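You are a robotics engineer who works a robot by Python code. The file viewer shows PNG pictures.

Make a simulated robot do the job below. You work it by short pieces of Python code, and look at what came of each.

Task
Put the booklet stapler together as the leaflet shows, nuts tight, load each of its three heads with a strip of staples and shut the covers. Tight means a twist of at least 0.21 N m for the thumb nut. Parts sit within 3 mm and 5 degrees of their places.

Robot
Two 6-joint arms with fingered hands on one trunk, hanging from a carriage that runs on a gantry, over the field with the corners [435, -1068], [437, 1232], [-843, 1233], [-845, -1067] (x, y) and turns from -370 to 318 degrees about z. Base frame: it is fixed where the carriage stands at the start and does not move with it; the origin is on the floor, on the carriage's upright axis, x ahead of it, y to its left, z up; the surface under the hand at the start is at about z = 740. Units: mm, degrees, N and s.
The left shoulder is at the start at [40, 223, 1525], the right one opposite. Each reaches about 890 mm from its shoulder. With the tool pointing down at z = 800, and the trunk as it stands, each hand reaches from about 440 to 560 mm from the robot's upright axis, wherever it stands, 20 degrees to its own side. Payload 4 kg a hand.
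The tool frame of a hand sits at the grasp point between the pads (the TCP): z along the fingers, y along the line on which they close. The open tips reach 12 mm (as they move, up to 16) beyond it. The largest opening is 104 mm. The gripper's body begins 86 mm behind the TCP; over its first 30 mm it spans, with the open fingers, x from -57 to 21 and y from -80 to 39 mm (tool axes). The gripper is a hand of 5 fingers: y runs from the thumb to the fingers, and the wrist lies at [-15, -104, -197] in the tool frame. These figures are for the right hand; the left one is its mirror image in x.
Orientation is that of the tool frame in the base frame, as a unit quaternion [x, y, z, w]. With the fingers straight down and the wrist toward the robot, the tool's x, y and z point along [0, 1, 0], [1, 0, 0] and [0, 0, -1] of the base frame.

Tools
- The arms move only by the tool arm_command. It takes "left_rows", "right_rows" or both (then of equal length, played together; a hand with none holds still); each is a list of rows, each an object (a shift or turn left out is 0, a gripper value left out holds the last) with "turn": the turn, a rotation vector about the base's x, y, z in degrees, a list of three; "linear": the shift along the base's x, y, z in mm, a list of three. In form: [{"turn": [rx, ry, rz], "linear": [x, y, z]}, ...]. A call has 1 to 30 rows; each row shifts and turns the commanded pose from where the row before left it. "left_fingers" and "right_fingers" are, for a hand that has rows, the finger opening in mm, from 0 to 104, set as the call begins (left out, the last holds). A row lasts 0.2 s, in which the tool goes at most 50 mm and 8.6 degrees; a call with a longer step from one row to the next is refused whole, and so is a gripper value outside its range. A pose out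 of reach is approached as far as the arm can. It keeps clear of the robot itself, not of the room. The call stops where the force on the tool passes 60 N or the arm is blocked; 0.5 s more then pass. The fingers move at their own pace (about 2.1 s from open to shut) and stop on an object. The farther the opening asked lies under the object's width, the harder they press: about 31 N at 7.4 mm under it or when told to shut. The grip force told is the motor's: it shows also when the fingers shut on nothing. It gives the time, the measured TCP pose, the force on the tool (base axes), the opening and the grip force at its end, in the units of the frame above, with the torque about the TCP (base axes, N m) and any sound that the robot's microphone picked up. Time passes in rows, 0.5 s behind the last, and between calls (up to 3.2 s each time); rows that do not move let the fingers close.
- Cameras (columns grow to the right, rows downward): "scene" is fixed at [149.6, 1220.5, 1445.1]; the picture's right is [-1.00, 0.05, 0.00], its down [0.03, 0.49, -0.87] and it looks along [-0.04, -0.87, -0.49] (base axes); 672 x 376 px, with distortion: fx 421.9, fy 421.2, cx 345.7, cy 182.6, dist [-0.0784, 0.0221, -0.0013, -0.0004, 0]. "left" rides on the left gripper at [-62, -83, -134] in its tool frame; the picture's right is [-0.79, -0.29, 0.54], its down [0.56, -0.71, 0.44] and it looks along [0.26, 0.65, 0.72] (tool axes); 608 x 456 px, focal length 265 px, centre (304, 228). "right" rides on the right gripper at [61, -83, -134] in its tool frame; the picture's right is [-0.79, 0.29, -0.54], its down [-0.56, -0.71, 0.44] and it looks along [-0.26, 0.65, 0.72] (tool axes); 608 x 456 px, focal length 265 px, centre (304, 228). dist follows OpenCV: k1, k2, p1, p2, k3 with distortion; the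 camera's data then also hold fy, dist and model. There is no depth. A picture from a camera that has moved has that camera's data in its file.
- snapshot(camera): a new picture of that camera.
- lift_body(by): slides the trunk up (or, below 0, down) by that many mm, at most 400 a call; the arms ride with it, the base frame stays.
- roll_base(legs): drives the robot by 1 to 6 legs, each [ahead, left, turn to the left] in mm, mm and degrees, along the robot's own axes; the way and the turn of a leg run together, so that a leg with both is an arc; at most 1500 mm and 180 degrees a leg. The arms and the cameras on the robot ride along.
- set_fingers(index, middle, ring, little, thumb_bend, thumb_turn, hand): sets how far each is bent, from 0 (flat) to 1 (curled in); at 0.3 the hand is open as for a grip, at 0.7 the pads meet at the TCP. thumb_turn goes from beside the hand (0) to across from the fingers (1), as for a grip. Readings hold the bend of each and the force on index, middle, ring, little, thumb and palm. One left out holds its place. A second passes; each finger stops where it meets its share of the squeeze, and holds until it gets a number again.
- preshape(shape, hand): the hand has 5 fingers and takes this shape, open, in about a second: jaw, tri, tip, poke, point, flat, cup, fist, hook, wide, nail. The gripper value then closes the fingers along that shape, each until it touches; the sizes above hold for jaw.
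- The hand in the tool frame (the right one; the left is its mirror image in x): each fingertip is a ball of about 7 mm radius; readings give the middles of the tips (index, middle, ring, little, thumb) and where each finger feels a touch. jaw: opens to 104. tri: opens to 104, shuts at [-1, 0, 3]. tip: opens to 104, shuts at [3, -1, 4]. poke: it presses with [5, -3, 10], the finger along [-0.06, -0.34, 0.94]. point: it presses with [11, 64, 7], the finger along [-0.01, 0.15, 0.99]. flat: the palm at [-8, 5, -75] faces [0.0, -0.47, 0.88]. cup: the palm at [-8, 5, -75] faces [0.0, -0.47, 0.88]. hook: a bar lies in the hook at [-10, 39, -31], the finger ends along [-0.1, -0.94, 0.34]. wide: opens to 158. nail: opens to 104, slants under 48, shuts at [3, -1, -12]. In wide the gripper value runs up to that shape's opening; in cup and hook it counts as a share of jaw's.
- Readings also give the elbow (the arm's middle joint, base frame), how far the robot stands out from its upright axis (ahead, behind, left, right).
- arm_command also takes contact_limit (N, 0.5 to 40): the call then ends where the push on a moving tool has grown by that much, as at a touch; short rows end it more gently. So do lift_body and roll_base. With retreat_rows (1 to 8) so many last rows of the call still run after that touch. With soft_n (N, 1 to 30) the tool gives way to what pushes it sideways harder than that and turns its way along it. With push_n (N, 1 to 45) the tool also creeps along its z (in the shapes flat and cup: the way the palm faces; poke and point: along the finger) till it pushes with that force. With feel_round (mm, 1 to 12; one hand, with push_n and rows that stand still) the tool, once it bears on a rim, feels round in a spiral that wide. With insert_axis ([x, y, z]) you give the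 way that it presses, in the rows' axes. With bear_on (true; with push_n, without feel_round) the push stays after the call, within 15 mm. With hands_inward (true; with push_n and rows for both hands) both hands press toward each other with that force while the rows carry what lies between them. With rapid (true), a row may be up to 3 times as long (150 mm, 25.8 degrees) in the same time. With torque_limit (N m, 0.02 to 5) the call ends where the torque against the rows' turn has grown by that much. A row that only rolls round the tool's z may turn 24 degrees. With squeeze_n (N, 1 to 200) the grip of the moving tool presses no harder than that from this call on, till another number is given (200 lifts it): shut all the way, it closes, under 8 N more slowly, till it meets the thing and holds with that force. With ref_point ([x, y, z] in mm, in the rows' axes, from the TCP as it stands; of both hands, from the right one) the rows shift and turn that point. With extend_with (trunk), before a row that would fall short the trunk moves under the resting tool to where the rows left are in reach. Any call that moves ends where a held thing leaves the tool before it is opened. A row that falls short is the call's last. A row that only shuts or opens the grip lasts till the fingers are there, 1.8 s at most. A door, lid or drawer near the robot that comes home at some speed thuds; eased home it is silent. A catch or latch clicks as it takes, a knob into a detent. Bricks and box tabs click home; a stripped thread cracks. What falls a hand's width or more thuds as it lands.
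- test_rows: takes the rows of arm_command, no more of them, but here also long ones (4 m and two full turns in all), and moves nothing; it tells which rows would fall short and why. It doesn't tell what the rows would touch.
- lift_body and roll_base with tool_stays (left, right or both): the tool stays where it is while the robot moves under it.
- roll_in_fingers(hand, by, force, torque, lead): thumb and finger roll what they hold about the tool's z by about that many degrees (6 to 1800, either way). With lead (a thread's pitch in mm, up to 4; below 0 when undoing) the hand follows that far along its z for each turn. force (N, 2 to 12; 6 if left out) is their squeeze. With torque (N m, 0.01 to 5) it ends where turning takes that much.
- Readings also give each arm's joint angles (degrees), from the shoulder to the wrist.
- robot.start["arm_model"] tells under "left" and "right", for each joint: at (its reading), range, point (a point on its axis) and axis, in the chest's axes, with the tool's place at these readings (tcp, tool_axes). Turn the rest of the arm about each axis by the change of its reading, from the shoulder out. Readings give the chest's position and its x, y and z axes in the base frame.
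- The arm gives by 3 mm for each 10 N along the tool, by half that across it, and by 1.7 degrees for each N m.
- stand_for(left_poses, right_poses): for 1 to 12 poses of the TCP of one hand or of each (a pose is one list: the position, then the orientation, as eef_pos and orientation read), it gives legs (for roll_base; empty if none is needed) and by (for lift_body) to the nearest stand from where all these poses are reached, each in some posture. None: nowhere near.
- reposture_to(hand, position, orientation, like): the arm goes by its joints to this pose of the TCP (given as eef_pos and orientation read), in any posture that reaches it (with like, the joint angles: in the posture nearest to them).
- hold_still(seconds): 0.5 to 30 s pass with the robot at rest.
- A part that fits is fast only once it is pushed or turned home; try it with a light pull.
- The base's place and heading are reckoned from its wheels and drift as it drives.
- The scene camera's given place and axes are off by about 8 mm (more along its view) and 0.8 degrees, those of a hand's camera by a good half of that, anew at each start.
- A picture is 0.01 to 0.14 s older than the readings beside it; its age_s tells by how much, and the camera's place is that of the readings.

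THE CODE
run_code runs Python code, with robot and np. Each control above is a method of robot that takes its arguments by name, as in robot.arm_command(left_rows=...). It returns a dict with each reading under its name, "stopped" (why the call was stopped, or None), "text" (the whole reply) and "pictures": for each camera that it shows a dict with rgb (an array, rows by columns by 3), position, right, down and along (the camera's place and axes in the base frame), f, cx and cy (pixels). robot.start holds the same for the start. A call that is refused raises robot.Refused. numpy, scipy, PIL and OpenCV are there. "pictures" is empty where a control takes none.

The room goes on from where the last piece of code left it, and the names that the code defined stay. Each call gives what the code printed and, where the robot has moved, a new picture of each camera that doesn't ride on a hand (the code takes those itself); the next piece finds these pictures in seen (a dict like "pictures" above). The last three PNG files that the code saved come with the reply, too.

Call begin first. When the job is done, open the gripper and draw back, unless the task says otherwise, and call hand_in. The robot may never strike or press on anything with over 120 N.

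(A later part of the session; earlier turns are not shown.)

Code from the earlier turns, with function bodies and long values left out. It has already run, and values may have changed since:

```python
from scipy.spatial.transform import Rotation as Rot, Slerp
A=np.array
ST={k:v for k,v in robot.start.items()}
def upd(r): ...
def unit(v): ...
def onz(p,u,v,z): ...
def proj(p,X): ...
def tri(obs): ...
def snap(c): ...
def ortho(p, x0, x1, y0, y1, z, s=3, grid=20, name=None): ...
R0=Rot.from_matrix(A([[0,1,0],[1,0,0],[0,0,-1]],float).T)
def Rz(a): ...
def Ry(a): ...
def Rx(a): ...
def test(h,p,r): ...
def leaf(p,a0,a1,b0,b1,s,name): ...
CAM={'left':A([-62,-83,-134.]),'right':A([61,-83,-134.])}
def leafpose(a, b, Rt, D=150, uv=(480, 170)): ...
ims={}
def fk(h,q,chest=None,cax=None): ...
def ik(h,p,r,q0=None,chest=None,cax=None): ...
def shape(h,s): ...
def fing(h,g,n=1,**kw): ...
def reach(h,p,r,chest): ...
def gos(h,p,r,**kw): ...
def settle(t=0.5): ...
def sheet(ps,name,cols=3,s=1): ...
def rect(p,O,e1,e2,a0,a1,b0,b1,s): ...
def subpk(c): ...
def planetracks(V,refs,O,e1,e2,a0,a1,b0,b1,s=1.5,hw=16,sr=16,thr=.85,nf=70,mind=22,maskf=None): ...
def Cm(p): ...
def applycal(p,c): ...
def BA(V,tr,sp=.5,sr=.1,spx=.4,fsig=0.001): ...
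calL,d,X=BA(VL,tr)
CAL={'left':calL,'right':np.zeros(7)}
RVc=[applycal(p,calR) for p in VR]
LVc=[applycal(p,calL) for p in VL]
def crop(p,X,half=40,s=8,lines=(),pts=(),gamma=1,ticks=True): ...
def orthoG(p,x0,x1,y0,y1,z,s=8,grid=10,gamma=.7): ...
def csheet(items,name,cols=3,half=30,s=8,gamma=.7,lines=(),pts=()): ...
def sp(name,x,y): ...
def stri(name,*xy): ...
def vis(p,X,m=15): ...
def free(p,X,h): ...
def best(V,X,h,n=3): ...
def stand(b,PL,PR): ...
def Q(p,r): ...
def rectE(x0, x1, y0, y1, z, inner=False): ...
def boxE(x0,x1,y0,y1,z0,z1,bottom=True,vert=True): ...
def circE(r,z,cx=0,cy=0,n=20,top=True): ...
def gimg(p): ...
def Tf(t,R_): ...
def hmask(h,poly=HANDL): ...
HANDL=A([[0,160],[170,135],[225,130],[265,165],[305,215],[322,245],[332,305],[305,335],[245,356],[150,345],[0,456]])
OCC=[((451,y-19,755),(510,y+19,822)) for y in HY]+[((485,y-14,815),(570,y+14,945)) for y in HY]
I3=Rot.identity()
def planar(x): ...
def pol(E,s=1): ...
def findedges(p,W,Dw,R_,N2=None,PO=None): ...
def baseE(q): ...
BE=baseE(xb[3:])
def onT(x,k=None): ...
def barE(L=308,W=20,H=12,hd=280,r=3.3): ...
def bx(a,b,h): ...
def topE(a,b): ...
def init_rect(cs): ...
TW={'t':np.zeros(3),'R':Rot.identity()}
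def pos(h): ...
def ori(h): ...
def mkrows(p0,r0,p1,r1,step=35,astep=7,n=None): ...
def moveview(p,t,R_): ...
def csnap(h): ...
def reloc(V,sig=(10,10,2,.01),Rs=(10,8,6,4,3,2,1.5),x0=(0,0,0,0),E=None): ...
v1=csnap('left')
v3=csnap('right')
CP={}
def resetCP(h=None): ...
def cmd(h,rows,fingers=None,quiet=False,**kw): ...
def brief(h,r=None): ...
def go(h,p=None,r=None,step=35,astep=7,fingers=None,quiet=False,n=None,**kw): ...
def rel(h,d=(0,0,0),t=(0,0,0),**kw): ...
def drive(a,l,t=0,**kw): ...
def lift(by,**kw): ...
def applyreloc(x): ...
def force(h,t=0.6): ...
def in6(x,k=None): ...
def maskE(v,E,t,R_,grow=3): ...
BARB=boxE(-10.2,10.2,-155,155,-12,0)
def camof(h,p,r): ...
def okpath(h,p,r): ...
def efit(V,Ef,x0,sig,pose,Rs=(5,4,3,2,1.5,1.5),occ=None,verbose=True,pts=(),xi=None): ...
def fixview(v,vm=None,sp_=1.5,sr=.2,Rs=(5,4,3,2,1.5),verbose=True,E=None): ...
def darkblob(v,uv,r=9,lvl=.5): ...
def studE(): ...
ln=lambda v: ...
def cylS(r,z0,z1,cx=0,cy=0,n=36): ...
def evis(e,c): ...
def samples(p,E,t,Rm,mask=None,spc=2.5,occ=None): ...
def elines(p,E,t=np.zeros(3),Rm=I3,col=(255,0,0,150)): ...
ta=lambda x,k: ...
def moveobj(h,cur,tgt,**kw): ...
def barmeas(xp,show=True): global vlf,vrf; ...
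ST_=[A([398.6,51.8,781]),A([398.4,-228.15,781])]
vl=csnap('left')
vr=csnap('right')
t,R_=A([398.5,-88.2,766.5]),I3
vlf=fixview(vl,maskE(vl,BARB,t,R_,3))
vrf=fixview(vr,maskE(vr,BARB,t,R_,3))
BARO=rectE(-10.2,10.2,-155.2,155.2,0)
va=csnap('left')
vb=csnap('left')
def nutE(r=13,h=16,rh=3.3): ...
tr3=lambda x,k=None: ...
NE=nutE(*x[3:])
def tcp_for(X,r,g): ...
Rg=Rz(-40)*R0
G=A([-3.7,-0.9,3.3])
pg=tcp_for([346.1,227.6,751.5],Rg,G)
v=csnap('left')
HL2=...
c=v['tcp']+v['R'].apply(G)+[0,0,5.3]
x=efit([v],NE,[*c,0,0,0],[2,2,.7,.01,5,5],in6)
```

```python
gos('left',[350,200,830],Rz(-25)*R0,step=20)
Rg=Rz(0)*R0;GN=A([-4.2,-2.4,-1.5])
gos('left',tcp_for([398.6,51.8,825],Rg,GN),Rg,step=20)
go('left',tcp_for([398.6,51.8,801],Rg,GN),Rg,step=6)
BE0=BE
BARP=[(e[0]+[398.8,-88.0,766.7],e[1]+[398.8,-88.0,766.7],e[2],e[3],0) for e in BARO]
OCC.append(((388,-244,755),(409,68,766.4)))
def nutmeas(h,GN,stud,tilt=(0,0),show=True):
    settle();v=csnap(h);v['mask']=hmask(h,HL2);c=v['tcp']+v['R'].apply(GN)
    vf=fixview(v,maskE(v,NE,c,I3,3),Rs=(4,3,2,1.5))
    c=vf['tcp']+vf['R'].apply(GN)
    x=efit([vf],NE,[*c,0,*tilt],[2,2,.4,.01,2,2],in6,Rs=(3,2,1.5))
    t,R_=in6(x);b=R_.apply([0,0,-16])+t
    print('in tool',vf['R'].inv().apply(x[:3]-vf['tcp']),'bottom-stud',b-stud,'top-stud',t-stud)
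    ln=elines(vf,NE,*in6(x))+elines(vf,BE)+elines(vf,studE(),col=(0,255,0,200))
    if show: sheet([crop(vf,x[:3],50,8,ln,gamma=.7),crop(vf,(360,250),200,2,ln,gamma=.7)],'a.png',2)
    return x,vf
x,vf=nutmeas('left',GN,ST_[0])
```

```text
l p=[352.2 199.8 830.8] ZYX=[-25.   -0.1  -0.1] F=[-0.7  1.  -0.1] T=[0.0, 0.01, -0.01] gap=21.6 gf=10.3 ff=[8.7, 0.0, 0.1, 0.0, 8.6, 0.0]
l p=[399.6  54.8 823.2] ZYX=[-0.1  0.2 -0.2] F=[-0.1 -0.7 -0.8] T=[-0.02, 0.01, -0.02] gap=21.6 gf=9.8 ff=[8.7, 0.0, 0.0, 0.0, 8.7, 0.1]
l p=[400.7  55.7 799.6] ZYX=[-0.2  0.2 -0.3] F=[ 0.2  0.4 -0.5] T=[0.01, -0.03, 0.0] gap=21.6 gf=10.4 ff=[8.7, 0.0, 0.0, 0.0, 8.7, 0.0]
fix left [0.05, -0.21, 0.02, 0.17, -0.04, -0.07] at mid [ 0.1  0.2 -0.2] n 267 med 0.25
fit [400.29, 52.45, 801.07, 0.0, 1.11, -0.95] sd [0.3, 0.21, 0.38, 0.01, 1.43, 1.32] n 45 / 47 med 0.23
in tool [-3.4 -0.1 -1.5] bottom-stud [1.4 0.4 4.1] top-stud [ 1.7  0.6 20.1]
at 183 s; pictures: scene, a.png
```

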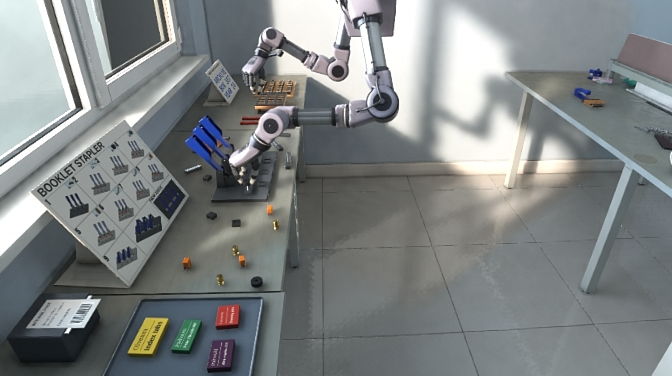

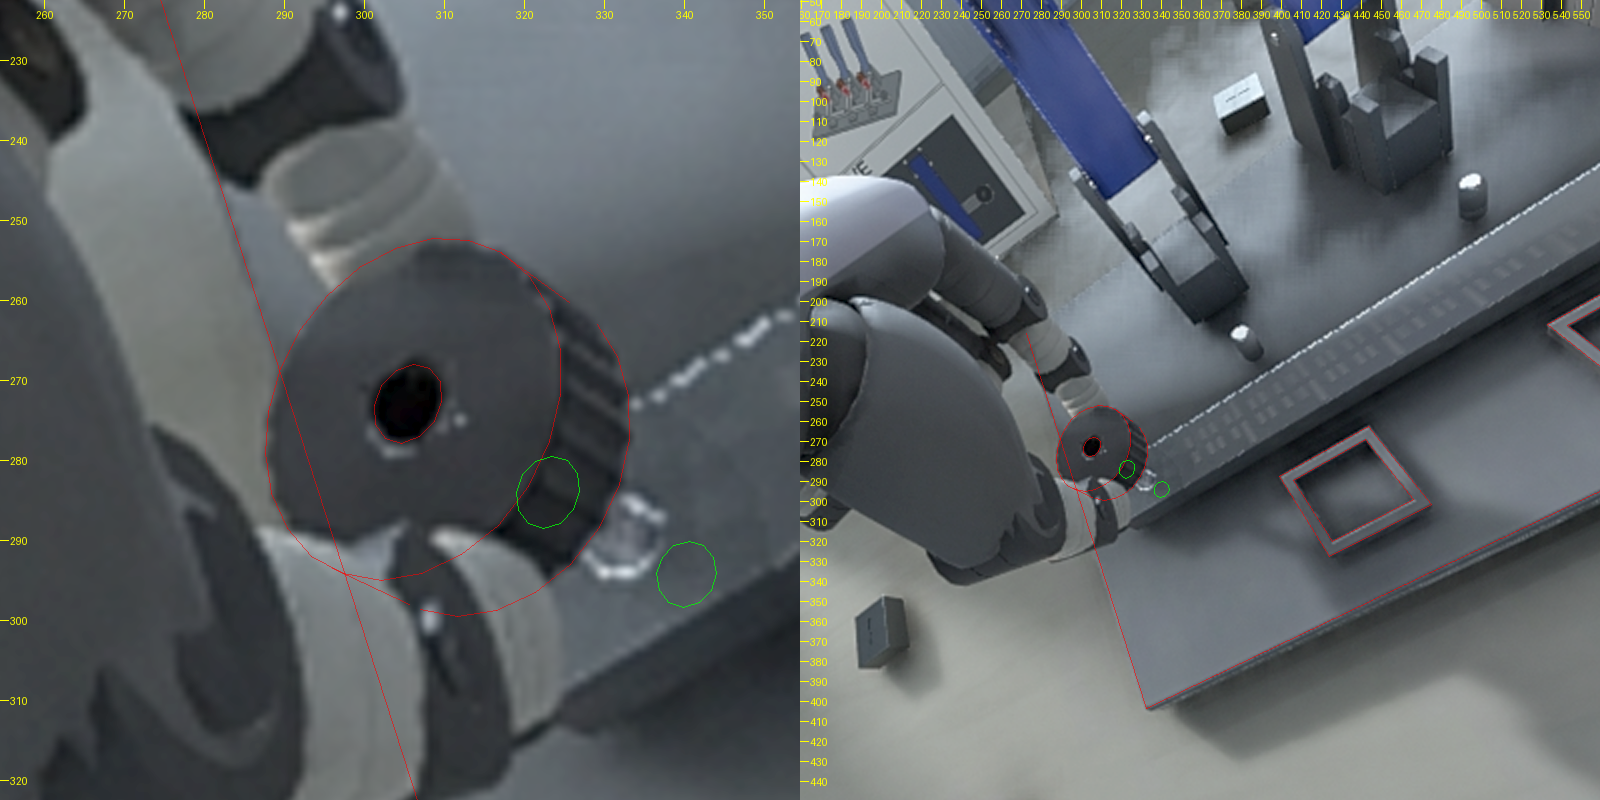

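```python
for p in [v,vf,va,vb,vl,v1]+LVc[:13]:
    print(p['R'].inv().apply(p['position']-p['tcp']),np.round(p['R'].inv().apply(p['along']),4).tolist())
```

```text
[ -59.6  -86.6 -129.3] [0.2542, 0.6446, 0.721]
[ -60.   -86.  -131.8] [0.2555, 0.6459, 0.7194]
[ -59.1  -87.3 -131.1] [0.2568, 0.6446, 0.7201]
[ -59.1  -87.1 -130.6] [0.254, 0.645, 0.7207]
[ -59.7  -85.1 -130.8] [0.2538, 0.6452, 0.7205]
[ -59.9  -86.2 -131.3] [0.2555, 0.6452, 0.72]
[ -61.6  -87.  -128.6] [0.2557, 0.6456, 0.7196]
[ -61.6  -85.7 -131. ] [0.2576, 0.6471, 0.7176]
[ -60.2  -86.4 -131.3] [0.2548, 0.6459, 0.7196]
[ -60.2  -86.  -128.6] [0.2515, 0.6465, 0.7203]
[ -61.6  -87.6 -131.5] [0.2577, 0.6459, 0.7185]
[ -60.9  -85.5 -131.4] [0.2548, 0.6452, 0.7203]
[ -61.7  -86.2 -131.5] [0.2541, 0.6457, 0.72]
[ -61.1  -86.7 -130.5] [0.2559, 0.6445, 0.7205]
[ -58.2  -86.  -131.5] [0.2537, 0.6461, 0.7199]
[ -61.5  -86.4 -129.9] [0.2575, 0.6452, 0.7193]
[ -58.   -86.3 -131.4] [0.2558, 0.6457, 0.7195]
[ -60.7  -88.5 -132.1] [0.2574, 0.6467, 0.718]
[ -60.4  -86.9 -131.5] [0.2559, 0.6468, 0.7185]
at 183 s; pictures: none, as the robot has not moved
```

```python
MOUNT={}
for h,Vs in(('left',LVc[:13]+[applycal(ims[k],calL) for k in 'abcde']+[v,va,vb,vl,v1]),('right',RVc[:12]+[vr,v3])):
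    o=A([p['R'].inv().apply(p['position']-p['tcp']) for p in Vs]);Rs_=Rot.concatenate([p['R'].inv()*Rot.from_matrix(Cm(p)) for p in Vs]).mean()
    nom=CAM[h]+Rs_.apply(CAL[h][:3])
    print(h,o.mean(0),o.std(0),nom)
    MOUNT[h]=((o.mean(0)*2+nom)/3,Rs_)
def csnap(h):
    p=robot.snapshot(camera=h)['pictures'][h]
    q=moveview(applycal(p,CAL[h]),TW['t'],TW['R']);o,Rc=MOUNT[h]
    R1=Rot.from_matrix(Cm(q))*Rc.inv();t1=q['position']-R1.apply(o)
    R_=Rot.concatenate([R1,ori(h)]).mean();t=(t1+pos(h))/2
    q['tcp']=t;q['R']=R_;q['position']=t+R_.apply(o);q['right'],q['down'],q['along']=(R_*Rc).as_matrix().T
    q['h']=h;q['mask']=hmask(h,HANDL)
    return q
GN=A([-3.6,-0.7,-1.9])
x,vf=nutmeas('left',GN,ST_[0],show=False)
```

```text
left [ -60.4  -86.6 -130.7] [1.1 0.8 0.9] [ -61.4  -87.2 -131.4]
right [  60.5  -80.6 -132.5] [1.  0.9 0.9] [  59.9  -81.1 -132.7]
fix left [-0.33, -0.63, -0.28, 0.16, -0.02, -0.04] at mid [-0.3 -0.2 -0.5] n 269 med 0.24
fit [399.57, 52.14, 802.14, 0.0, 1.31, -0.96] sd [0.3, 0.21, 0.39, 0.01, 1.47, 1.36] n 44 / 45 med 0.24
in tool [-4.7 -1.6 -1.7] bottom-stud [0.6 0.1 5.1] top-stud [ 1.   0.3 21.1]
at 183 s; pictures: scene
```

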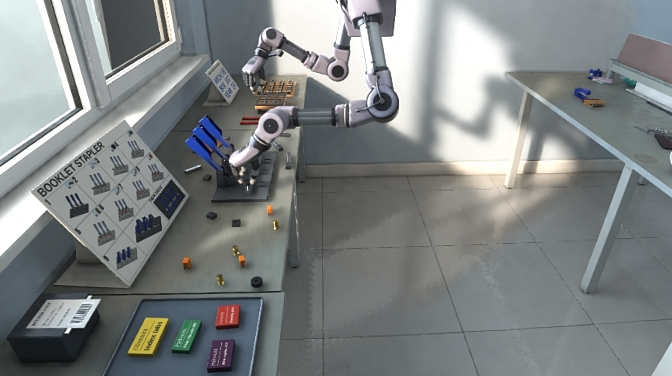

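```python
GN=A([-4.7,-1.6,-1.6])
rel('left',[-0.8,-0.2,-3],step=1.5)
x,vf=nutmeas('left',GN,ST_[0],show=False)
d=x[:3]-ST_[0];rel('left',[-d[0]+.15,-d[1]+.1,0],quiet=True)
r=rel('left',[0,0,-16],step=1,contact_limit=2.5)
x,vf=nutmeas('left',GN,ST_[0]);print(force('left'))
```

```text
l p=[400.6  55.6 796.4] ZYX=[-0.2  0.1 -0.2] F=[-1.2  0.3 -0.1] T=[0.02, 0.02, -0.02] gap=21.3 gf=10.1 ff=[9.2, 0.0, 0.1, 0.1, 9.2, 0.0]
fix left [0.17, -1.2, -0.11, 0.09, -0.05, -0.05] at mid [ 0.2 -1.  -0.2] n 270 med 0.23
fit [398.89, 52.66, 798.32, -0.0, 1.25, -0.68] sd [0.3, 0.21, 0.39, 0.01, 1.44, 1.38] n 45 / 45 med 0.24
in tool [-4.2 -1.2 -1.5] bottom-stud [-0.1  0.7  1.3] top-stud [ 0.3  0.9 17.3]
l p=[398.9  56.  785.6] ZYX=[-0.2  0.1 -0.2] F=[-0.5  0.9 -0.5] T=[0.01, -0.06, 0.01] gap=21.4 gf=9.8 ff=[9.3, 0.0, 0.1, 0.1, 9.6, 0.0] STOP:stopped in row 14 (left hand): the force on the tool changed by as much as was asked; the commanded pose now lies on the row's line, as far along as t
fix left [-0.7, -0.41, 0.11, 0.12, -0.02, -0.01] at mid [-0.6 -0.1 -0. ] n 279 med 0.23
fit [398.44, 51.54, 787.18, 0.0, 0.64, -0.22] sd [0.3, 0.21, 0.39, 0.01, 1.49, 1.37] n 44 / 45 med 0.21
in tool [-4.5 -1.2 -1.5] bottom-stud [-0.3 -0.3 -9.8] top-stud [-0.2 -0.3  6.2]
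(array([0. , 1.2, 1.2]), array([-0.,  0.,  0.]))
at 190 s; pictures: scene, a.png
```

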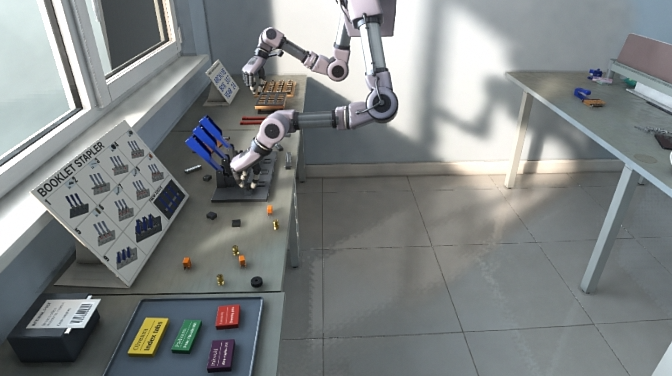

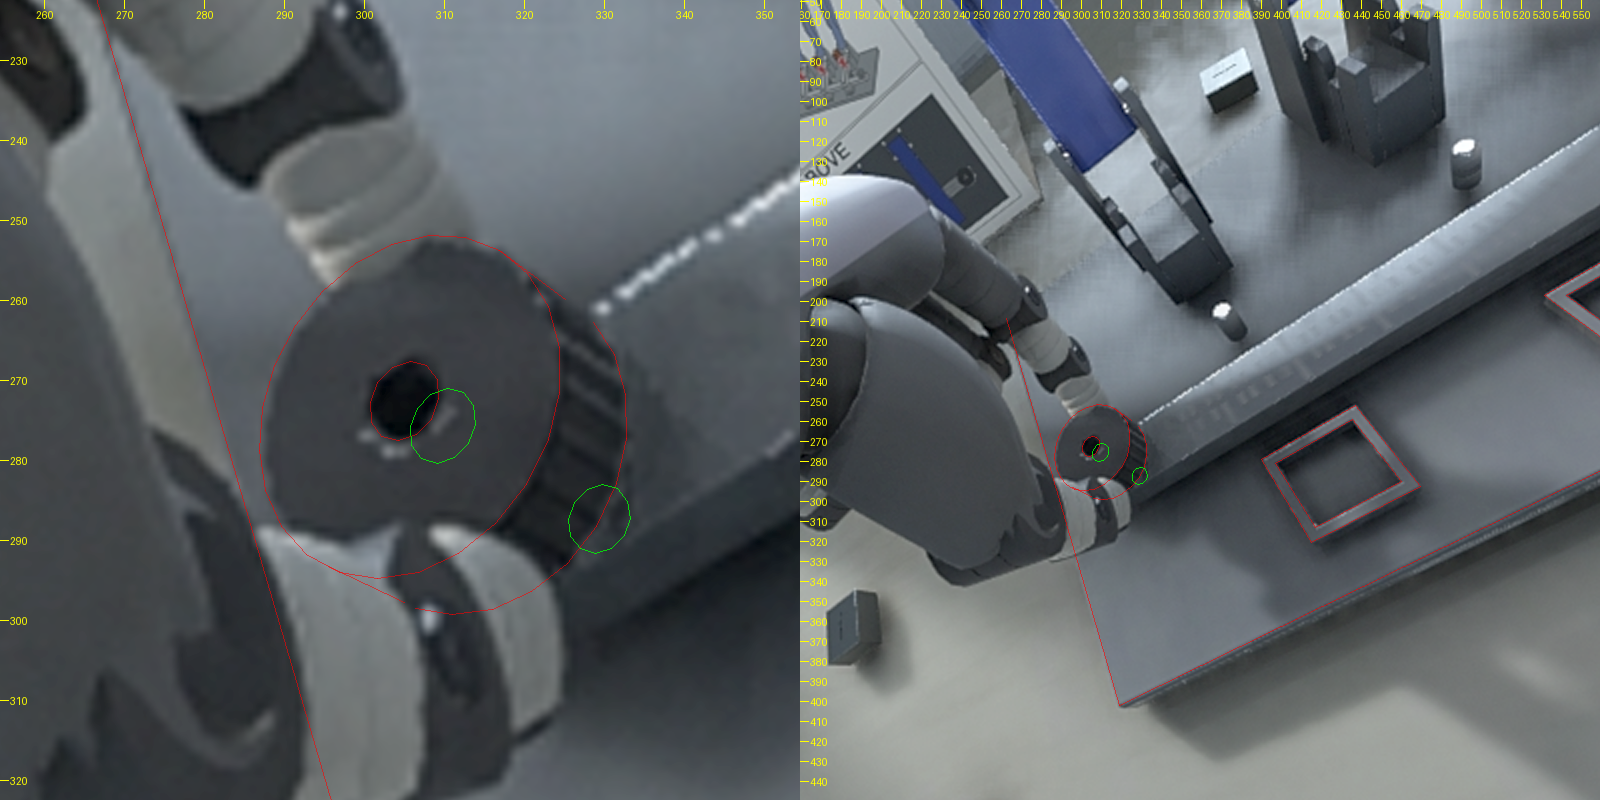

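```python
def roll(h,**kw):
    r=upd(robot.roll_in_fingers(hand=h,**kw));resetCP(h);brief(h,r);return r
r=roll('left',by=360,lead=1.0,torque=0.1)
print([k for k in r if k not in robot.start])
def nutz(h,stud,z,show=True):
    settle();v=csnap(h);v['mask']=hmask(h,HL2);c=A([*stud[:2],z])
    vf=fixview(v,maskE(v,NE,c,I3,3),Rs=(4,3,2,1.5))
    x=efit([vf],NE,[*c,0,0,0],[.3,.3,4,.01,1,1],in6,Rs=(4,3,2,1.5))
    ln=elines(vf,NE,*in6(x))+elines(vf,BE)+elines(vf,studE(),col=(0,255,0,200))
    if show: crop(vf,x[:3],50,7,ln,gamma=.7).save('a.png')
    return x
x=nutz('left',ST_[0],786)
```

```text
l p=[398.3  51.  786.1] ZYX=[ 0.2 -0.3  0.5] F=[ 0.2 -0.4  0.1] T=[0.01, 0.04, 0.01] gap=28.3 gf=0.1 ff=[0.0, 0.0, 0.1, 0.0, 0.0, 0.0]
['left_mean force', 'right_mean force', 'fingers rolled', 'strokes']
fix left [-0.23, -0.92, 0.16, 0.11, -0.04, -0.09] at mid [-0.2 -0.8  0.1] n 296 med 0.24
fit [398.7, 51.68, 785.88, -0.0, -0.01, 0.08] sd [0.27, 0.22, 0.47, 0.01, 0.93, 0.89] n 36 / 36 med 0.23
at 220 s; pictures: scene, a.png
```

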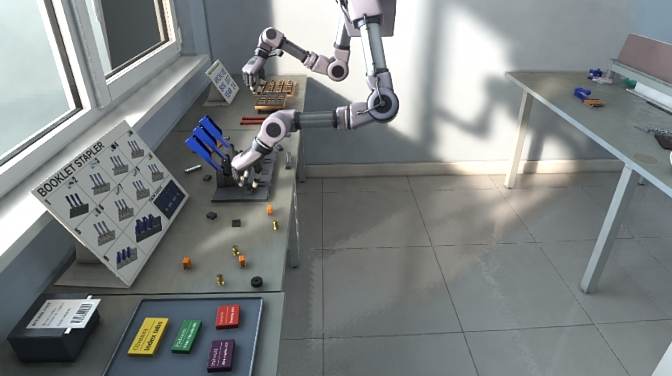

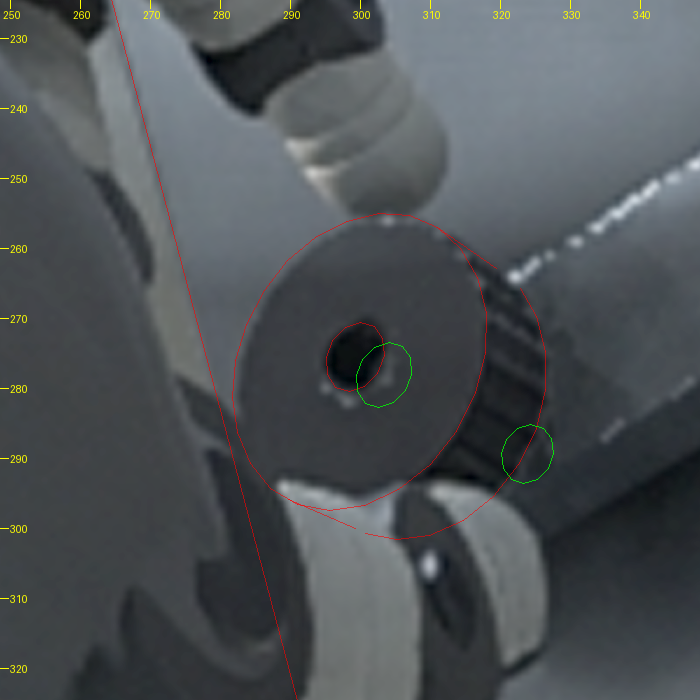

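```python
print(r['fingers rolled'],r['strokes'],r['stopped']);print(r['text'][-330:])
r=roll('left',by=1440,lead=1.0,torque=0.08)
print(r['fingers rolled'],r['strokes'],r['stopped']);print(r['text'][-330:])
x=nutz('left',ST_[0],783)
```

```text
360.0 4 None
8.3, 29.4, -95.6, -39.8]
right_elbow: [94.0, -598.0, 984.9]
trunk travel left (down, up): [-498.0, 302.0]
robot x, y, heading: [-2.9, -359.4, -0.2]
stands out: [506.0, 94.0, 477.0, 334.0]
chest position: [-0.6, -361.5, 1324.5]
chest axes: [[1.0, -0.0054, 0.0], [0.0054, 1.0, 0.0], [0.0, 0.0, 1.0]]
fingers rolled: 360.0
strokes: 4
l p=[395.8  52.3 784.9] ZYX=[-100.1   -0.2    1.4] F=[-0.1 -0.9  0. ] T=[-0.01, -0.01, 0.02] gap=26.5 gf=0.1 ff=[0.0, 0.0, 0.0, 0.1, 0.1, 0.0]
1000.0 7 None
.3, 29.4, -95.6, -39.8]
right_elbow: [94.0, -598.0, 984.9]
trunk travel left (down, up): [-498.0, 302.0]
robot x, y, heading: [-2.9, -359.4, -0.2]
stands out: [506.0, 94.0, 567.0, 334.0]
chest position: [-0.6, -361.5, 1324.5]
chest axes: [[1.0, -0.0054, 0.0], [0.0054, 1.0, 0.0], [0.0, 0.0, 1.0]]
fingers rolled: 1000.0
strokes: 7
fix left [-1.06, 1.06, 1.58, 0.01, -0.03, -0.28] at mid [-2.1  0.8  1.5] n 233 med 0.27
fit [398.45, 51.66, 783.14, 0.0, 0.01, 0.14] sd [0.2, 0.28, 0.45, 0.01, 0.93, 0.87] n 39 / 41 med 0.28
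at 288 s; pictures: scene, a.png
```

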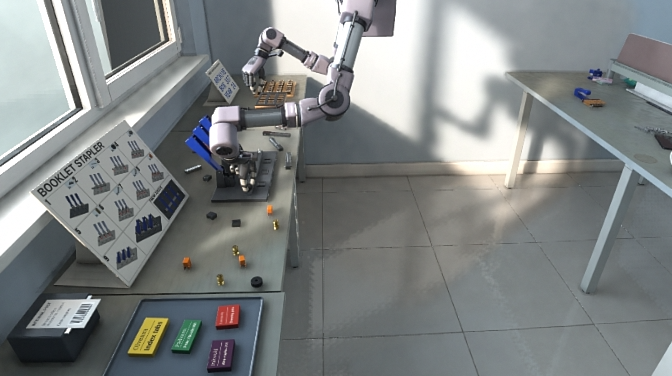

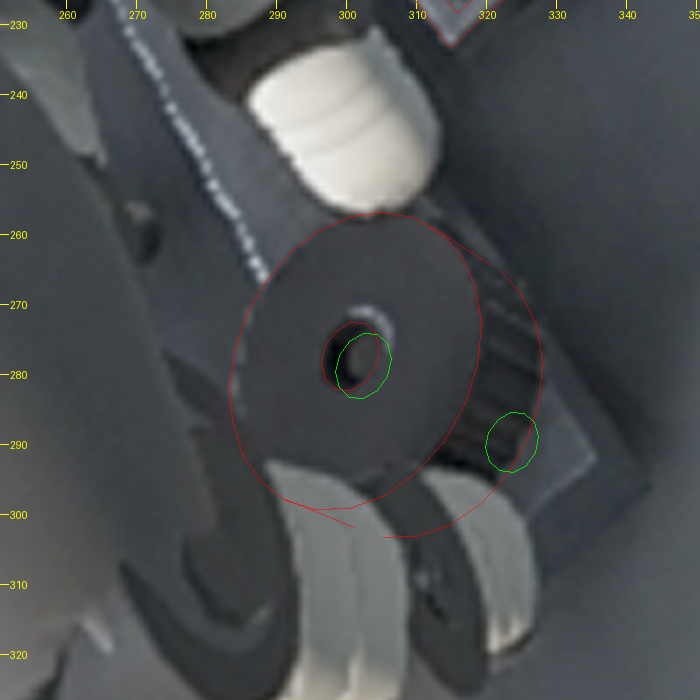

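```python
print(r['text'])
```

```text
clock: 287.6
left_eef_pos: [396.4, 52.7, 785.4]
left_orientation: [0.996, -0.088, 0.012, 0.003]
left_force: [-0.1, -0.9, 0.0]
left_mean force: [0.23, 0.01, 0.03]
left_ft_torque: [-0.01, -0.01, 0.02]
left_finger_gap: 26.5
left_gripper_force: 0.1
left_shape: tip
left_bend: [0.59, 0.93, 0.95, 0.96, 0.59, 1.0]
left_finger forces: [0.0, 0.0, 0.0, 0.1, 0.1, 0.0]
left_fingertips: [[-7.2, 20.6, 5.6], [10.3, -4.2, -48.6], [25.9, -6.7, -56.0], [42.0, -10.0, -62.3], [0.3, -23.5, 3.1]]
left_joint angles: [11.5, 33.0, 0.0, 75.8, 68.4, -99.1, -105.1]
left_elbow: [130.7, 47.1, 1049.5]
right_eef_pos: [440.7, -560.1, 902.5]
right_orientation: [0.343, 0.939, -0.001, -0.001]
right_force: [0.3, -0.8, 0.7]
right_mean force: [0.17, -0.05, -0.09]
right_ft_torque: [0.03, -0.02, -0.02]
right_finger_gap: 19.9
right_gripper_force: 0.0
right_shape: tip
right_bend: [0.63, 0.93, 0.95, 0.96, 0.62, 1.0]
right_finger forces: [0.0, 0.1, 0.0, 0.1, 0.0, 0.0]
right_fingertips: [[7.6, 16.4, 4.4], [-10.1, -3.6, -47.3], [-25.6, -7.2, -56.6], [-42.6, -9.5, -61.8], [-0.4, -18.2, 2.6]]
right_joint angles: [4.1, 1.9, 0.0, 118.3, 29.4, -95.6, -39.8]
right_elbow: [94.0, -598.0, 984.9]
trunk travel left (down, up): [-498.0, 302.0]
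robot x, y, heading: [-2.9, -359.4, -0.2]
stands out: [506.0, 94.0, 567.0, 334.0]
chest position: [-0.6, -361.5, 1324.5]
chest axes: [[1.0, -0.0054, 0.0], [0.0054, 1.0, 0.0], [0.0, 0.0, 1.0]]
fingers rolled: 1000.0
strokes: 7
at 288 s; pictures: none, as the robot has not moved
```

```python
GT={'left':A([-3.6,-1.4,-1.6]),'right':A([3.6,-1.4,-1.6])}
def regrip_nut(h,stud,ztop,yaw,sq=25):
    fing(h,38,3,quiet=True)
    e0=(CP[h][1]*R0.inv()).as_euler('ZYX',degrees=True)[0];c=A([*stud[:2],ztop])
    n=max(1,int(np.ceil(abs(yaw-e0)/25)))
    for a in np.linspace(e0,yaw,n+1)[1:]:
        Rg=Rz(a)*R0;go(h,tcp_for(c,Rg,GT[h]),Rg,astep=8,quiet=True)
    settle();v=csnap(h);v['mask']=hmask(h,HL2)
    c0=v['tcp']+v['R'].apply(GT[h]);vf=fixview(v,maskE(v,NE,c0,I3,4),Rs=(4,3,2,1.5),verbose=False)
    x=efit([vf],NE,[*c,0,0,0],[.3,.3,2,.01,1,1],in6,Rs=(4,3,2,1.5))
    d=x[:3]-(vf['tcp']+vf['R'].apply(GT[h]));print('centre err',d)
    rel(h,d,quiet=True);fing(h,0,6,squeeze_n=sq)
    return x
def tz(h,n=4):
    T=[];F=[]
    for i in range(n): r=settle(.5);T.append(r[h+'_ft_torque']);F.append(r[h+'_mean force'])
    F=np.mean(F,0);T=np.mean(T,0);c=ori(h).apply(GT[h]+[0,0,5])
    return T[2]+np.cross(-c/1000,F)[2],F,T
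def twist(h,deg,step,lim,dz=0):
    n=int(round(abs(deg)/step));c=TW['R'].apply(CP[h][1].apply(GT[h]))
    return cmd(h,[{'turn':[0,0,deg/n],'linear':[0,0,dz/n]}]*n,ref_point=c.tolist(),torque_limit=lim)
x=regrip_nut('left',ST_[0],783,10)
print(tz('left'))
r=twist('left',-90,3,0.09,-.25)
print(np.round(tz('left')[0],3))
```

```text
fit [398.71, 51.79, 783.04, 0.0, 0.28, -0.32] sd [0.25, 0.23, 0.48, 0.01, 0.92, 0.88] n 44 / 46 med 0.28
centre err [ 0.3 -0.1 -0.2]
l p=[397.8  54.9 779.8] ZYX=[ 9.9 -0.2  0.1] F=[-1.9 -0.8  0.8] T=[-0.01, 0.01, -0.02] gap=21.3 gf=11.7 ff=[9.8, 0.0, 0.0, 0.0, 11.0, 0.1]
(np.float64(-0.04059513366539194), array([-1.9, -0.3, -0. ]), array([ 0., -0., -0.]))
l p=[400.5  50.7 780.8] ZYX=[-80.   -0.1   0.3] F=[-1.5 -0.1 -3.4] T=[-0.05, 0.0, 0.07] gap=18.0 gf=24.8 ff=[22.4, 0.1, 0.0, 0.0, 21.3, 0.1]
0.057
at 310 s; pictures: scene
```

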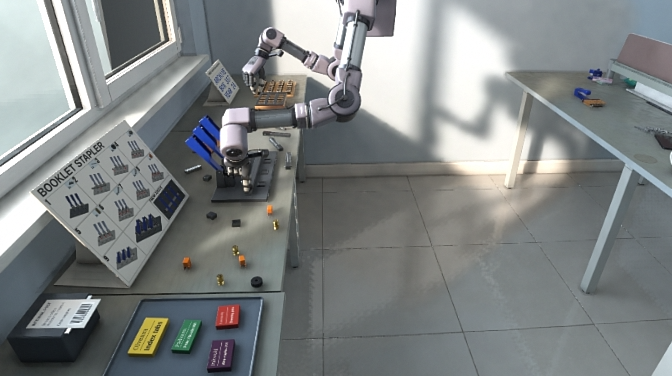

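```python
def tighten(h,stud,ztop,yaw0,span,goal,stepdeg=6):
    regrip_nut(h,stud,ztop,yaw0); fing(h,0,5,quiet=True)
    t0=tz(h,6)[0];print('start torque',round(t0,3));done=0;log=[]
    while done<span:
        c=TW['R'].apply(CP[h][1].apply(GT[h]))
        t=log[-1][1] if log else 0
        s=stepdeg if t<goal*.6 else stepdeg/2
        r=cmd(h,[{'turn':[0,0,-s/3]}]*3,ref_point=c.tolist(),torque_limit=.15,quiet=True);done+=s
        t,F,T=tz(h,3);log.append((done,round(float(t),3)))
        if r['stopped']: print('stop',r['stopped'])
        if 'sound' in r['text'] or 'heard' in r['text']: print(r['text'][-300:])
        if t>=goal:
            t2=tz(h,8)[0];log.append(('confirm',round(float(t2),3)))
            if t2>=goal-.01: break
    print(log);brief(h);return log
log=tighten('left',ST_[0],782.8,10,90,0.27)
```

```text
fit [398.68, 51.83, 782.53, 0.0, 0.41, -0.25] sd [0.25, 0.23, 0.49, 0.01, 0.94, 0.91] n 39 / 45 med 0.5
centre err [-1.1 -0.1 -0.3]
l p=[398.1  54.8 781.2] ZYX=[10.1  0.2 -0.3] F=[-1.3 -2.6  0.3] T=[0.02, -0.01, 0.06] gap=19.0 gf=25.2 ff=[22.3, 0.0, 0.1, 0.1, 22.8, 0.0]
start torque -0.038
[(6, 0.054), (12, 0.081), (18, 0.086), (24, 0.113), (30, 0.145), (36, 0.113), (42, 0.149), (48, 0.169), (51.0, 0.141), (57.0, 0.196), (60.0, 0.194), (63.0, 0.185), (66.0, 0.211), (69.0, 0.219), (72.0, 0.24), (75.0, 0.23), (78.0, 0.234), (81.0, 0.275), ('confirm', 0.245), (84.0, 0.249), (87.0, 0.284), ('confirm', 0.267)]
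l p=[402.5  50.7 781.3] ZYX=[-76.6  -0.    0.1] F=[-0.9  0.1 -0.9] T=[-0.04, -0.03, 0.24] gap=17.1 gf=25.2 ff=[22.3, 0.0, 0.0, 0.0, 22.4, 0.0]
at 380 s; pictures: scene
```

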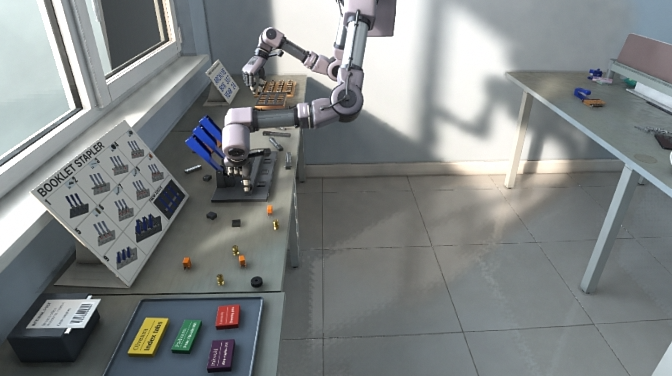

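```python
r=twist('left',-6,1,0.15);print(round(tz('left',8)[0],3))
fing('left',40,4);print('unloaded',round(tz('left',8)[0],3))
rel('left',[0,0,25],step=6)
x=nutz('left',ST_[0],782.5)
gos('left',[370,120,850],Rz(-30)*R0)
```

```text
l p=[402.9  50.4 781.3] ZYX=[-82.3  -0.1  -0.1] F=[ 0.4  0.5 -1.2] T=[-0.03, -0.02, 0.31] gap=17.2 gf=25.2 ff=[23.2, 0.0, 0.1, 0.1, 23.3, 0.0]
0.297
l p=[401.2  49.7 781.8] ZYX=[-82.7  -0.1  -0.1] F=[0.2 0.1 0.2] T=[-0.02, -0.03, -0.01] gap=40.3 gf=0.1 ff=[0.1, 0.1, 0.0, 0.0, 0.1, 0.0]
unloaded 0.021
l p=[401.2  50.6 807.2] ZYX=[-82.7  -0.1  -0.1] F=[ 0.3 -0.3  0.3] T=[0.0, 0.02, -0.01] gap=40.3 gf=0.1 ff=[0.1, 0.0, 0.0, 0.0, 0.0, 0.1]
fix left [-0.98, 0.65, 0.99, -0.01, -0.11, -0.03] at mid [-0.7  0.6  1.2] n 277 med 0.24
fit [398.36, 51.52, 783.11, -0.0, 0.14, -0.11] sd [0.22, 0.26, 0.57, 0.01, 0.89, 0.91] n 53 / 56 med 0.31
l p=[370.2 119.8 848.7] ZYX=[-30.6   0.3  -0.1] F=[ 0.1 -0.5  0.4] T=[-0.03, 0.02, 0.03] gap=40.0 gf=0.1 ff=[0.0, 0.0, 0.0, 0.0, 0.0, 0.0]
at 395 s; pictures: scene, a.png
```

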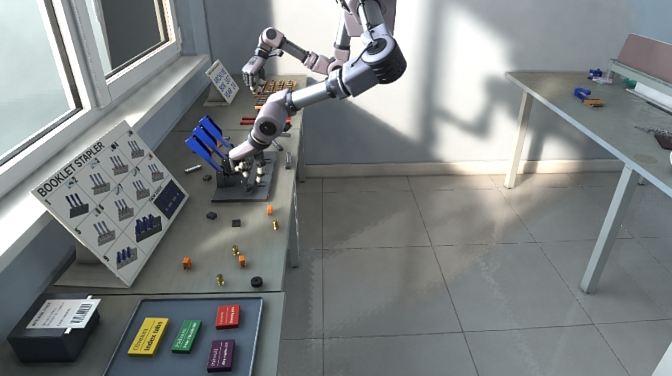

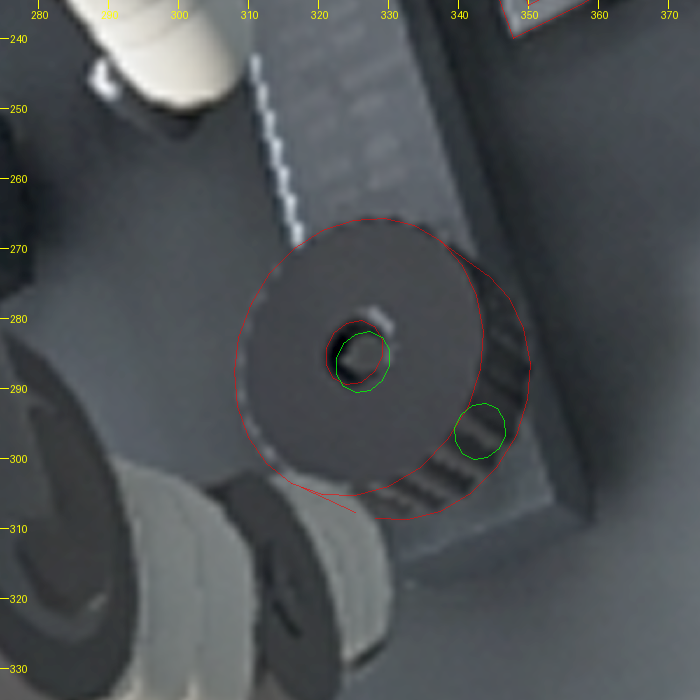

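```python
gos('right',[350,-720,940],Rz(20)*R0)
drive(0,220)
Rg=Rz(-10)*R0
gos('left',[310,470,812],Rg);settle();va=csnap('left')
gos('left',[323,462,788],Rg);settle();vb=csnap('left');vb['mask']=hmask('left',HL2)
for v in(va,vb): x=efit([v],NE,[321.8,458.9,756.8],[4,4,.3],tr3,Rs=(8,6,4,3,2,1.5))
sheet([crop(v,x[:3],80,4,elines(v,NE,*tr3(x)),gamma=.7) for v in(va,vb)],'a.png',3)
```

```text
SKIP [350, -720, 940] right hand would fall short: row 12 (row 12: the arm can't take that pose from this posture; short by 7.0 mm and 1.0 degrees; another posture of the arm reaches the last pose; with extend_with the robot looks for a place from which the rows are in reach)
right
base [-0.5, -142.2, -0.2] [1.4, -143.2, 1324.1] None L [371.3 337.3 850.7] R [ 442.4 -341.   901.4]
l p=[310.2 470.4 810.5] ZYX=[-9.9 -0.4 -0.5] F=[-0.1 -0.2 -0.2] T=[0.01, 0.01, 0.02] gap=40.0 gf=0.1 ff=[0.0, 0.0, 0.1, 0.1, 0.1, 0.0]
l p=[323.3 462.8 787.6] ZYX=[-9.9 -0.1  0.2] F=[-0.5  0.1 -0.3] T=[-0.01, -0.01, 0.02] gap=40.0 gf=0.1 ff=[0.0, 0.0, 0.0, 0.1, 0.0, 0.0]
fit [320.02, 458.2, 756.75] sd [0.25, 0.2, 0.3] n 50 / 50 med 0.24
fit [320.37, 458.91, 756.75] sd [0.22, 0.19, 0.3] n 51 / 52 med 0.22
at 401 s; pictures: scene, a.png
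```

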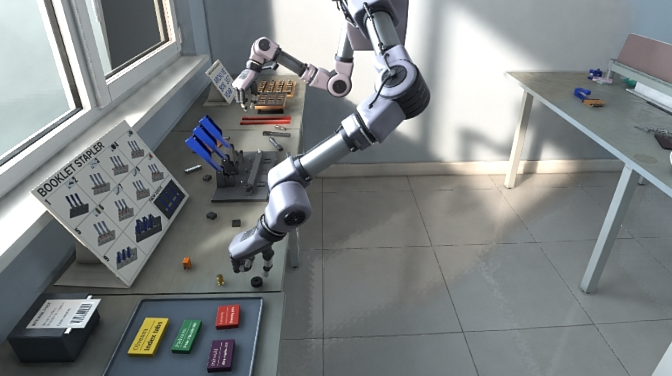

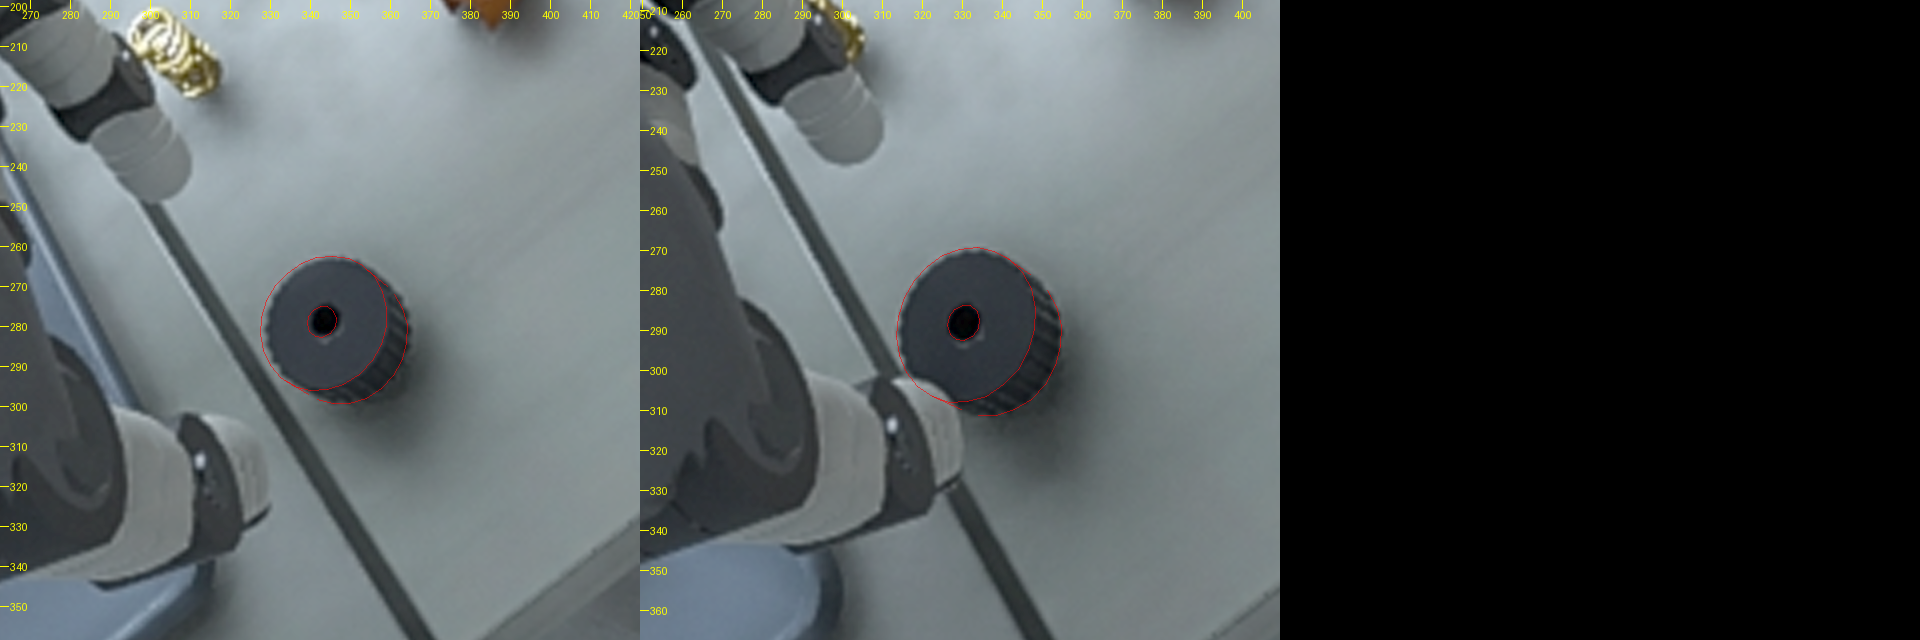

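```python
class Skip(Exception): pass
def gos(h,p,r,**kw):
    ok,t=okpath(h,A(p,float),r)
    if not ok: raise Skip(f'{p} '+t[:330])
    res=go(h,p,r,**kw)
    if res['stopped'] and 'contact_limit' not in kw: raise Skip('stopped')
    return res
pg=tcp_for([320.3,458.6,756.8],Rg,GT['left'])
go('left',pg+[0,0,14],Rg,step=12)
go('left',pg,Rg,step=3,contact_limit=3)
fing('left',0,8,squeeze_n=10)
rel('left',[0,0,25],step=5);settle();v=csnap('left');v['mask']=hmask('left',HL2)
c=v['tcp']+v['R'].apply(GT['left'])
x=efit([v],NE,[*c,0,0,0],[2,2,.4,.01,5,5],in6);GN=v['R'].inv().apply(x[:3]-v['tcp']);print(GN)
gos('left',[360,330,850],Rz(0)*R0,step=20)
drive(0,-500)
Rg=R0
gos('left',tcp_for([398.4,-228.15,825],Rg,GN),Rg,step=20)
settle();v=csnap('left');xr=reloc([v],(5,5,1,1))
crop(v,(360,250),200,2,elines(v,BE,*planar(xr)),gamma=.7).save('a.png')
```

```text
l p=[322.2 462.1 768.5] ZYX=[-9.9 -0.2  0. ] F=[-0.4 -0.6  0.2] T=[-0.01, 0.0, 0.02] gap=40.0 gf=0.0 ff=[0.0, 0.0, 0.1, 0.0, 0.0, 0.0]
l p=[323.3 463.8 754.7] ZYX=[-9.9 -0.2  0. ] F=[0.  0.3 0. ] T=[0.03, 0.02, 0.01] gap=40.0 gf=0.0 ff=[0.1, 0.0, 0.0, 0.1, 0.0, 0.0]
l p=[323.4 463.9 754.8] ZYX=[-9.9 -0.1  0.2] F=[ 0.6 -0.1  0.5] T=[0.01, -0.02, -0.05] gap=23.1 gf=4.6 ff=[3.9, 0.1, 0.1, 0.0, 3.9, 0.1]
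l p=[322.5 462.2 780.8] ZYX=[-9.9 -0.1  0.2] F=[-0.7  0.7 -1. ] T=[0.01, -0.02, 0.0] gap=23.1 gf=4.8 ff=[4.0, 0.0, 0.0, 0.1, 4.0, 0.0]
fit [320.89, 456.65, 782.51, -0.0, -1.86, 1.2] sd [0.31, 0.2, 0.39, 0.01, 2.16, 2.06] n 47 / 49 med 0.24
[-5.7 -0.3 -1.6]
l p=[360.5 328.3 849.1] ZYX=[0.2 0.3 0.3] F=[ 0.6 -0.3 -0.4] T=[0.0, -0.03, 0.02] gap=23.0 gf=4.5 ff=[4.0, 0.0, 0.0, 0.1, 3.9, 0.1]
base [-2.0, -643.8, -0.2] [-2.3, -643.1, 1324.7] None L [ 357.4 -171.9  850.2] R [ 439.7 -842.6  901.4]
l p=[ 398.7 -221.8  823.6] ZYX=[0.1 0.1 0.1] F=[-0.1  1.3 -0.7] T=[-0.01, 0.03, 0.0] gap=24.4 gf=4.8 ff=[3.8, 0.1, 0.1, 0.0, 3.9, 0.0]
fit [-0.19, -1.35, -0.11, 0.34] sd [0.11, 0.12, 0.06, 0.18] n 301 / 313 med 0.24
at 416 s; pictures: scene, a.png
```

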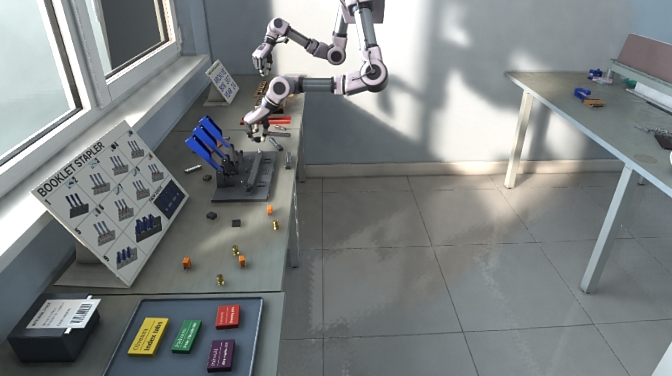

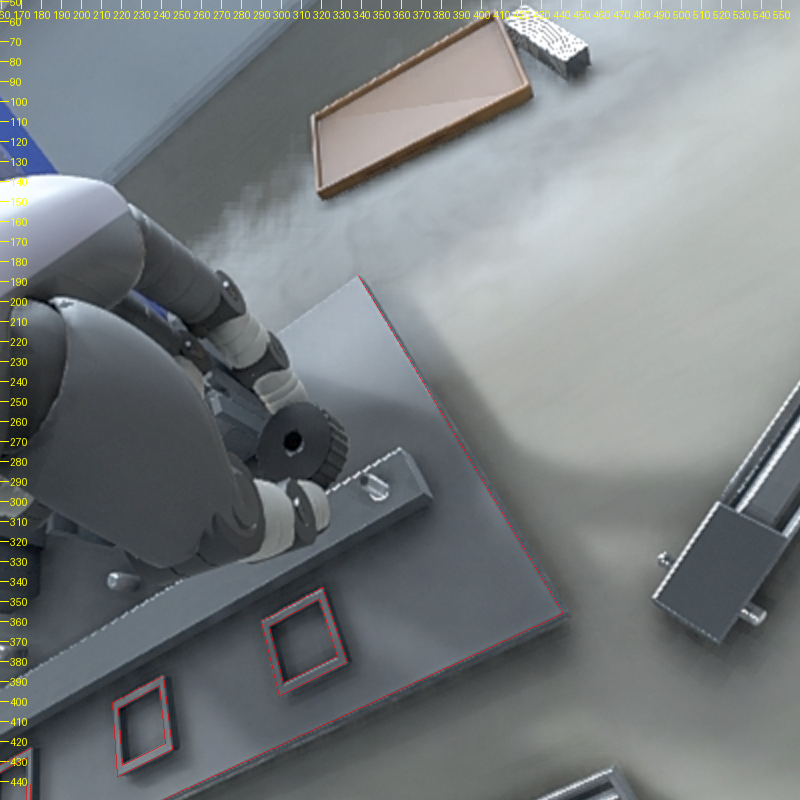

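```python
applyreloc([-0.2,-1.3,-0.05,0.2])
go('left',tcp_for([398.4,-228.15,801],Rg,GN),Rg,step=6)
x,vf=nutmeas('left',GN,ST_[1],(-1,1),show=False)
t,R_=in6(x);d=R_.apply([0,0,-14])+t-ST_[1];rel('left',[-d[0],-d[1],-(d[2]-3.5)],step=1.5,quiet=True)
x,vf=nutmeas('left',GN,ST_[1],(-1,1))
```

```text
TW [ 0.5 -0.3  0.7] -0.09
l p=[ 399.5 -222.1  798.3] ZYX=[ 0.2  0.1 -0.1] F=[-0.6  0.1 -0.5] T=[0.04, 0.02, 0.0] gap=24.4 gf=4.9 ff=[3.8, 0.0, 0.0, 0.0, 3.8, 0.2]
fix left [-0.04, 0.43, -0.28, -0.01, -0.13, -0.03] at mid [ 0.5  0.4 -0.1] n 299 med 0.24
fit [398.59, -227.09, 800.25, 0.0, 0.2, 1.1] sd [0.31, 0.23, 0.39, 0.01, 1.6, 1.43] n 47 / 48 med 0.42
in tool [-5.6 -0.2 -1.5] bottom-stud [0.1 1.4 3.2] top-stud [ 0.2  1.1 19.2]
fix left [-0.37, 0.75, -0.12, -0.01, -0.1, 0.01] at mid [-0.1  0.7 -0. ] n 300 med 0.21
fit [398.9, -228.86, 798.73, 0.0, 0.24, -0.85] sd [0.3, 0.22, 0.38, 0.01, 1.49, 1.37] n 47 / 49 med 0.26
in tool [-6.1  0.2 -1.5] bottom-stud [ 0.4 -0.9  1.7] top-stud [ 0.5 -0.7 17.7]
at 419 s; pictures: scene, a.png
```

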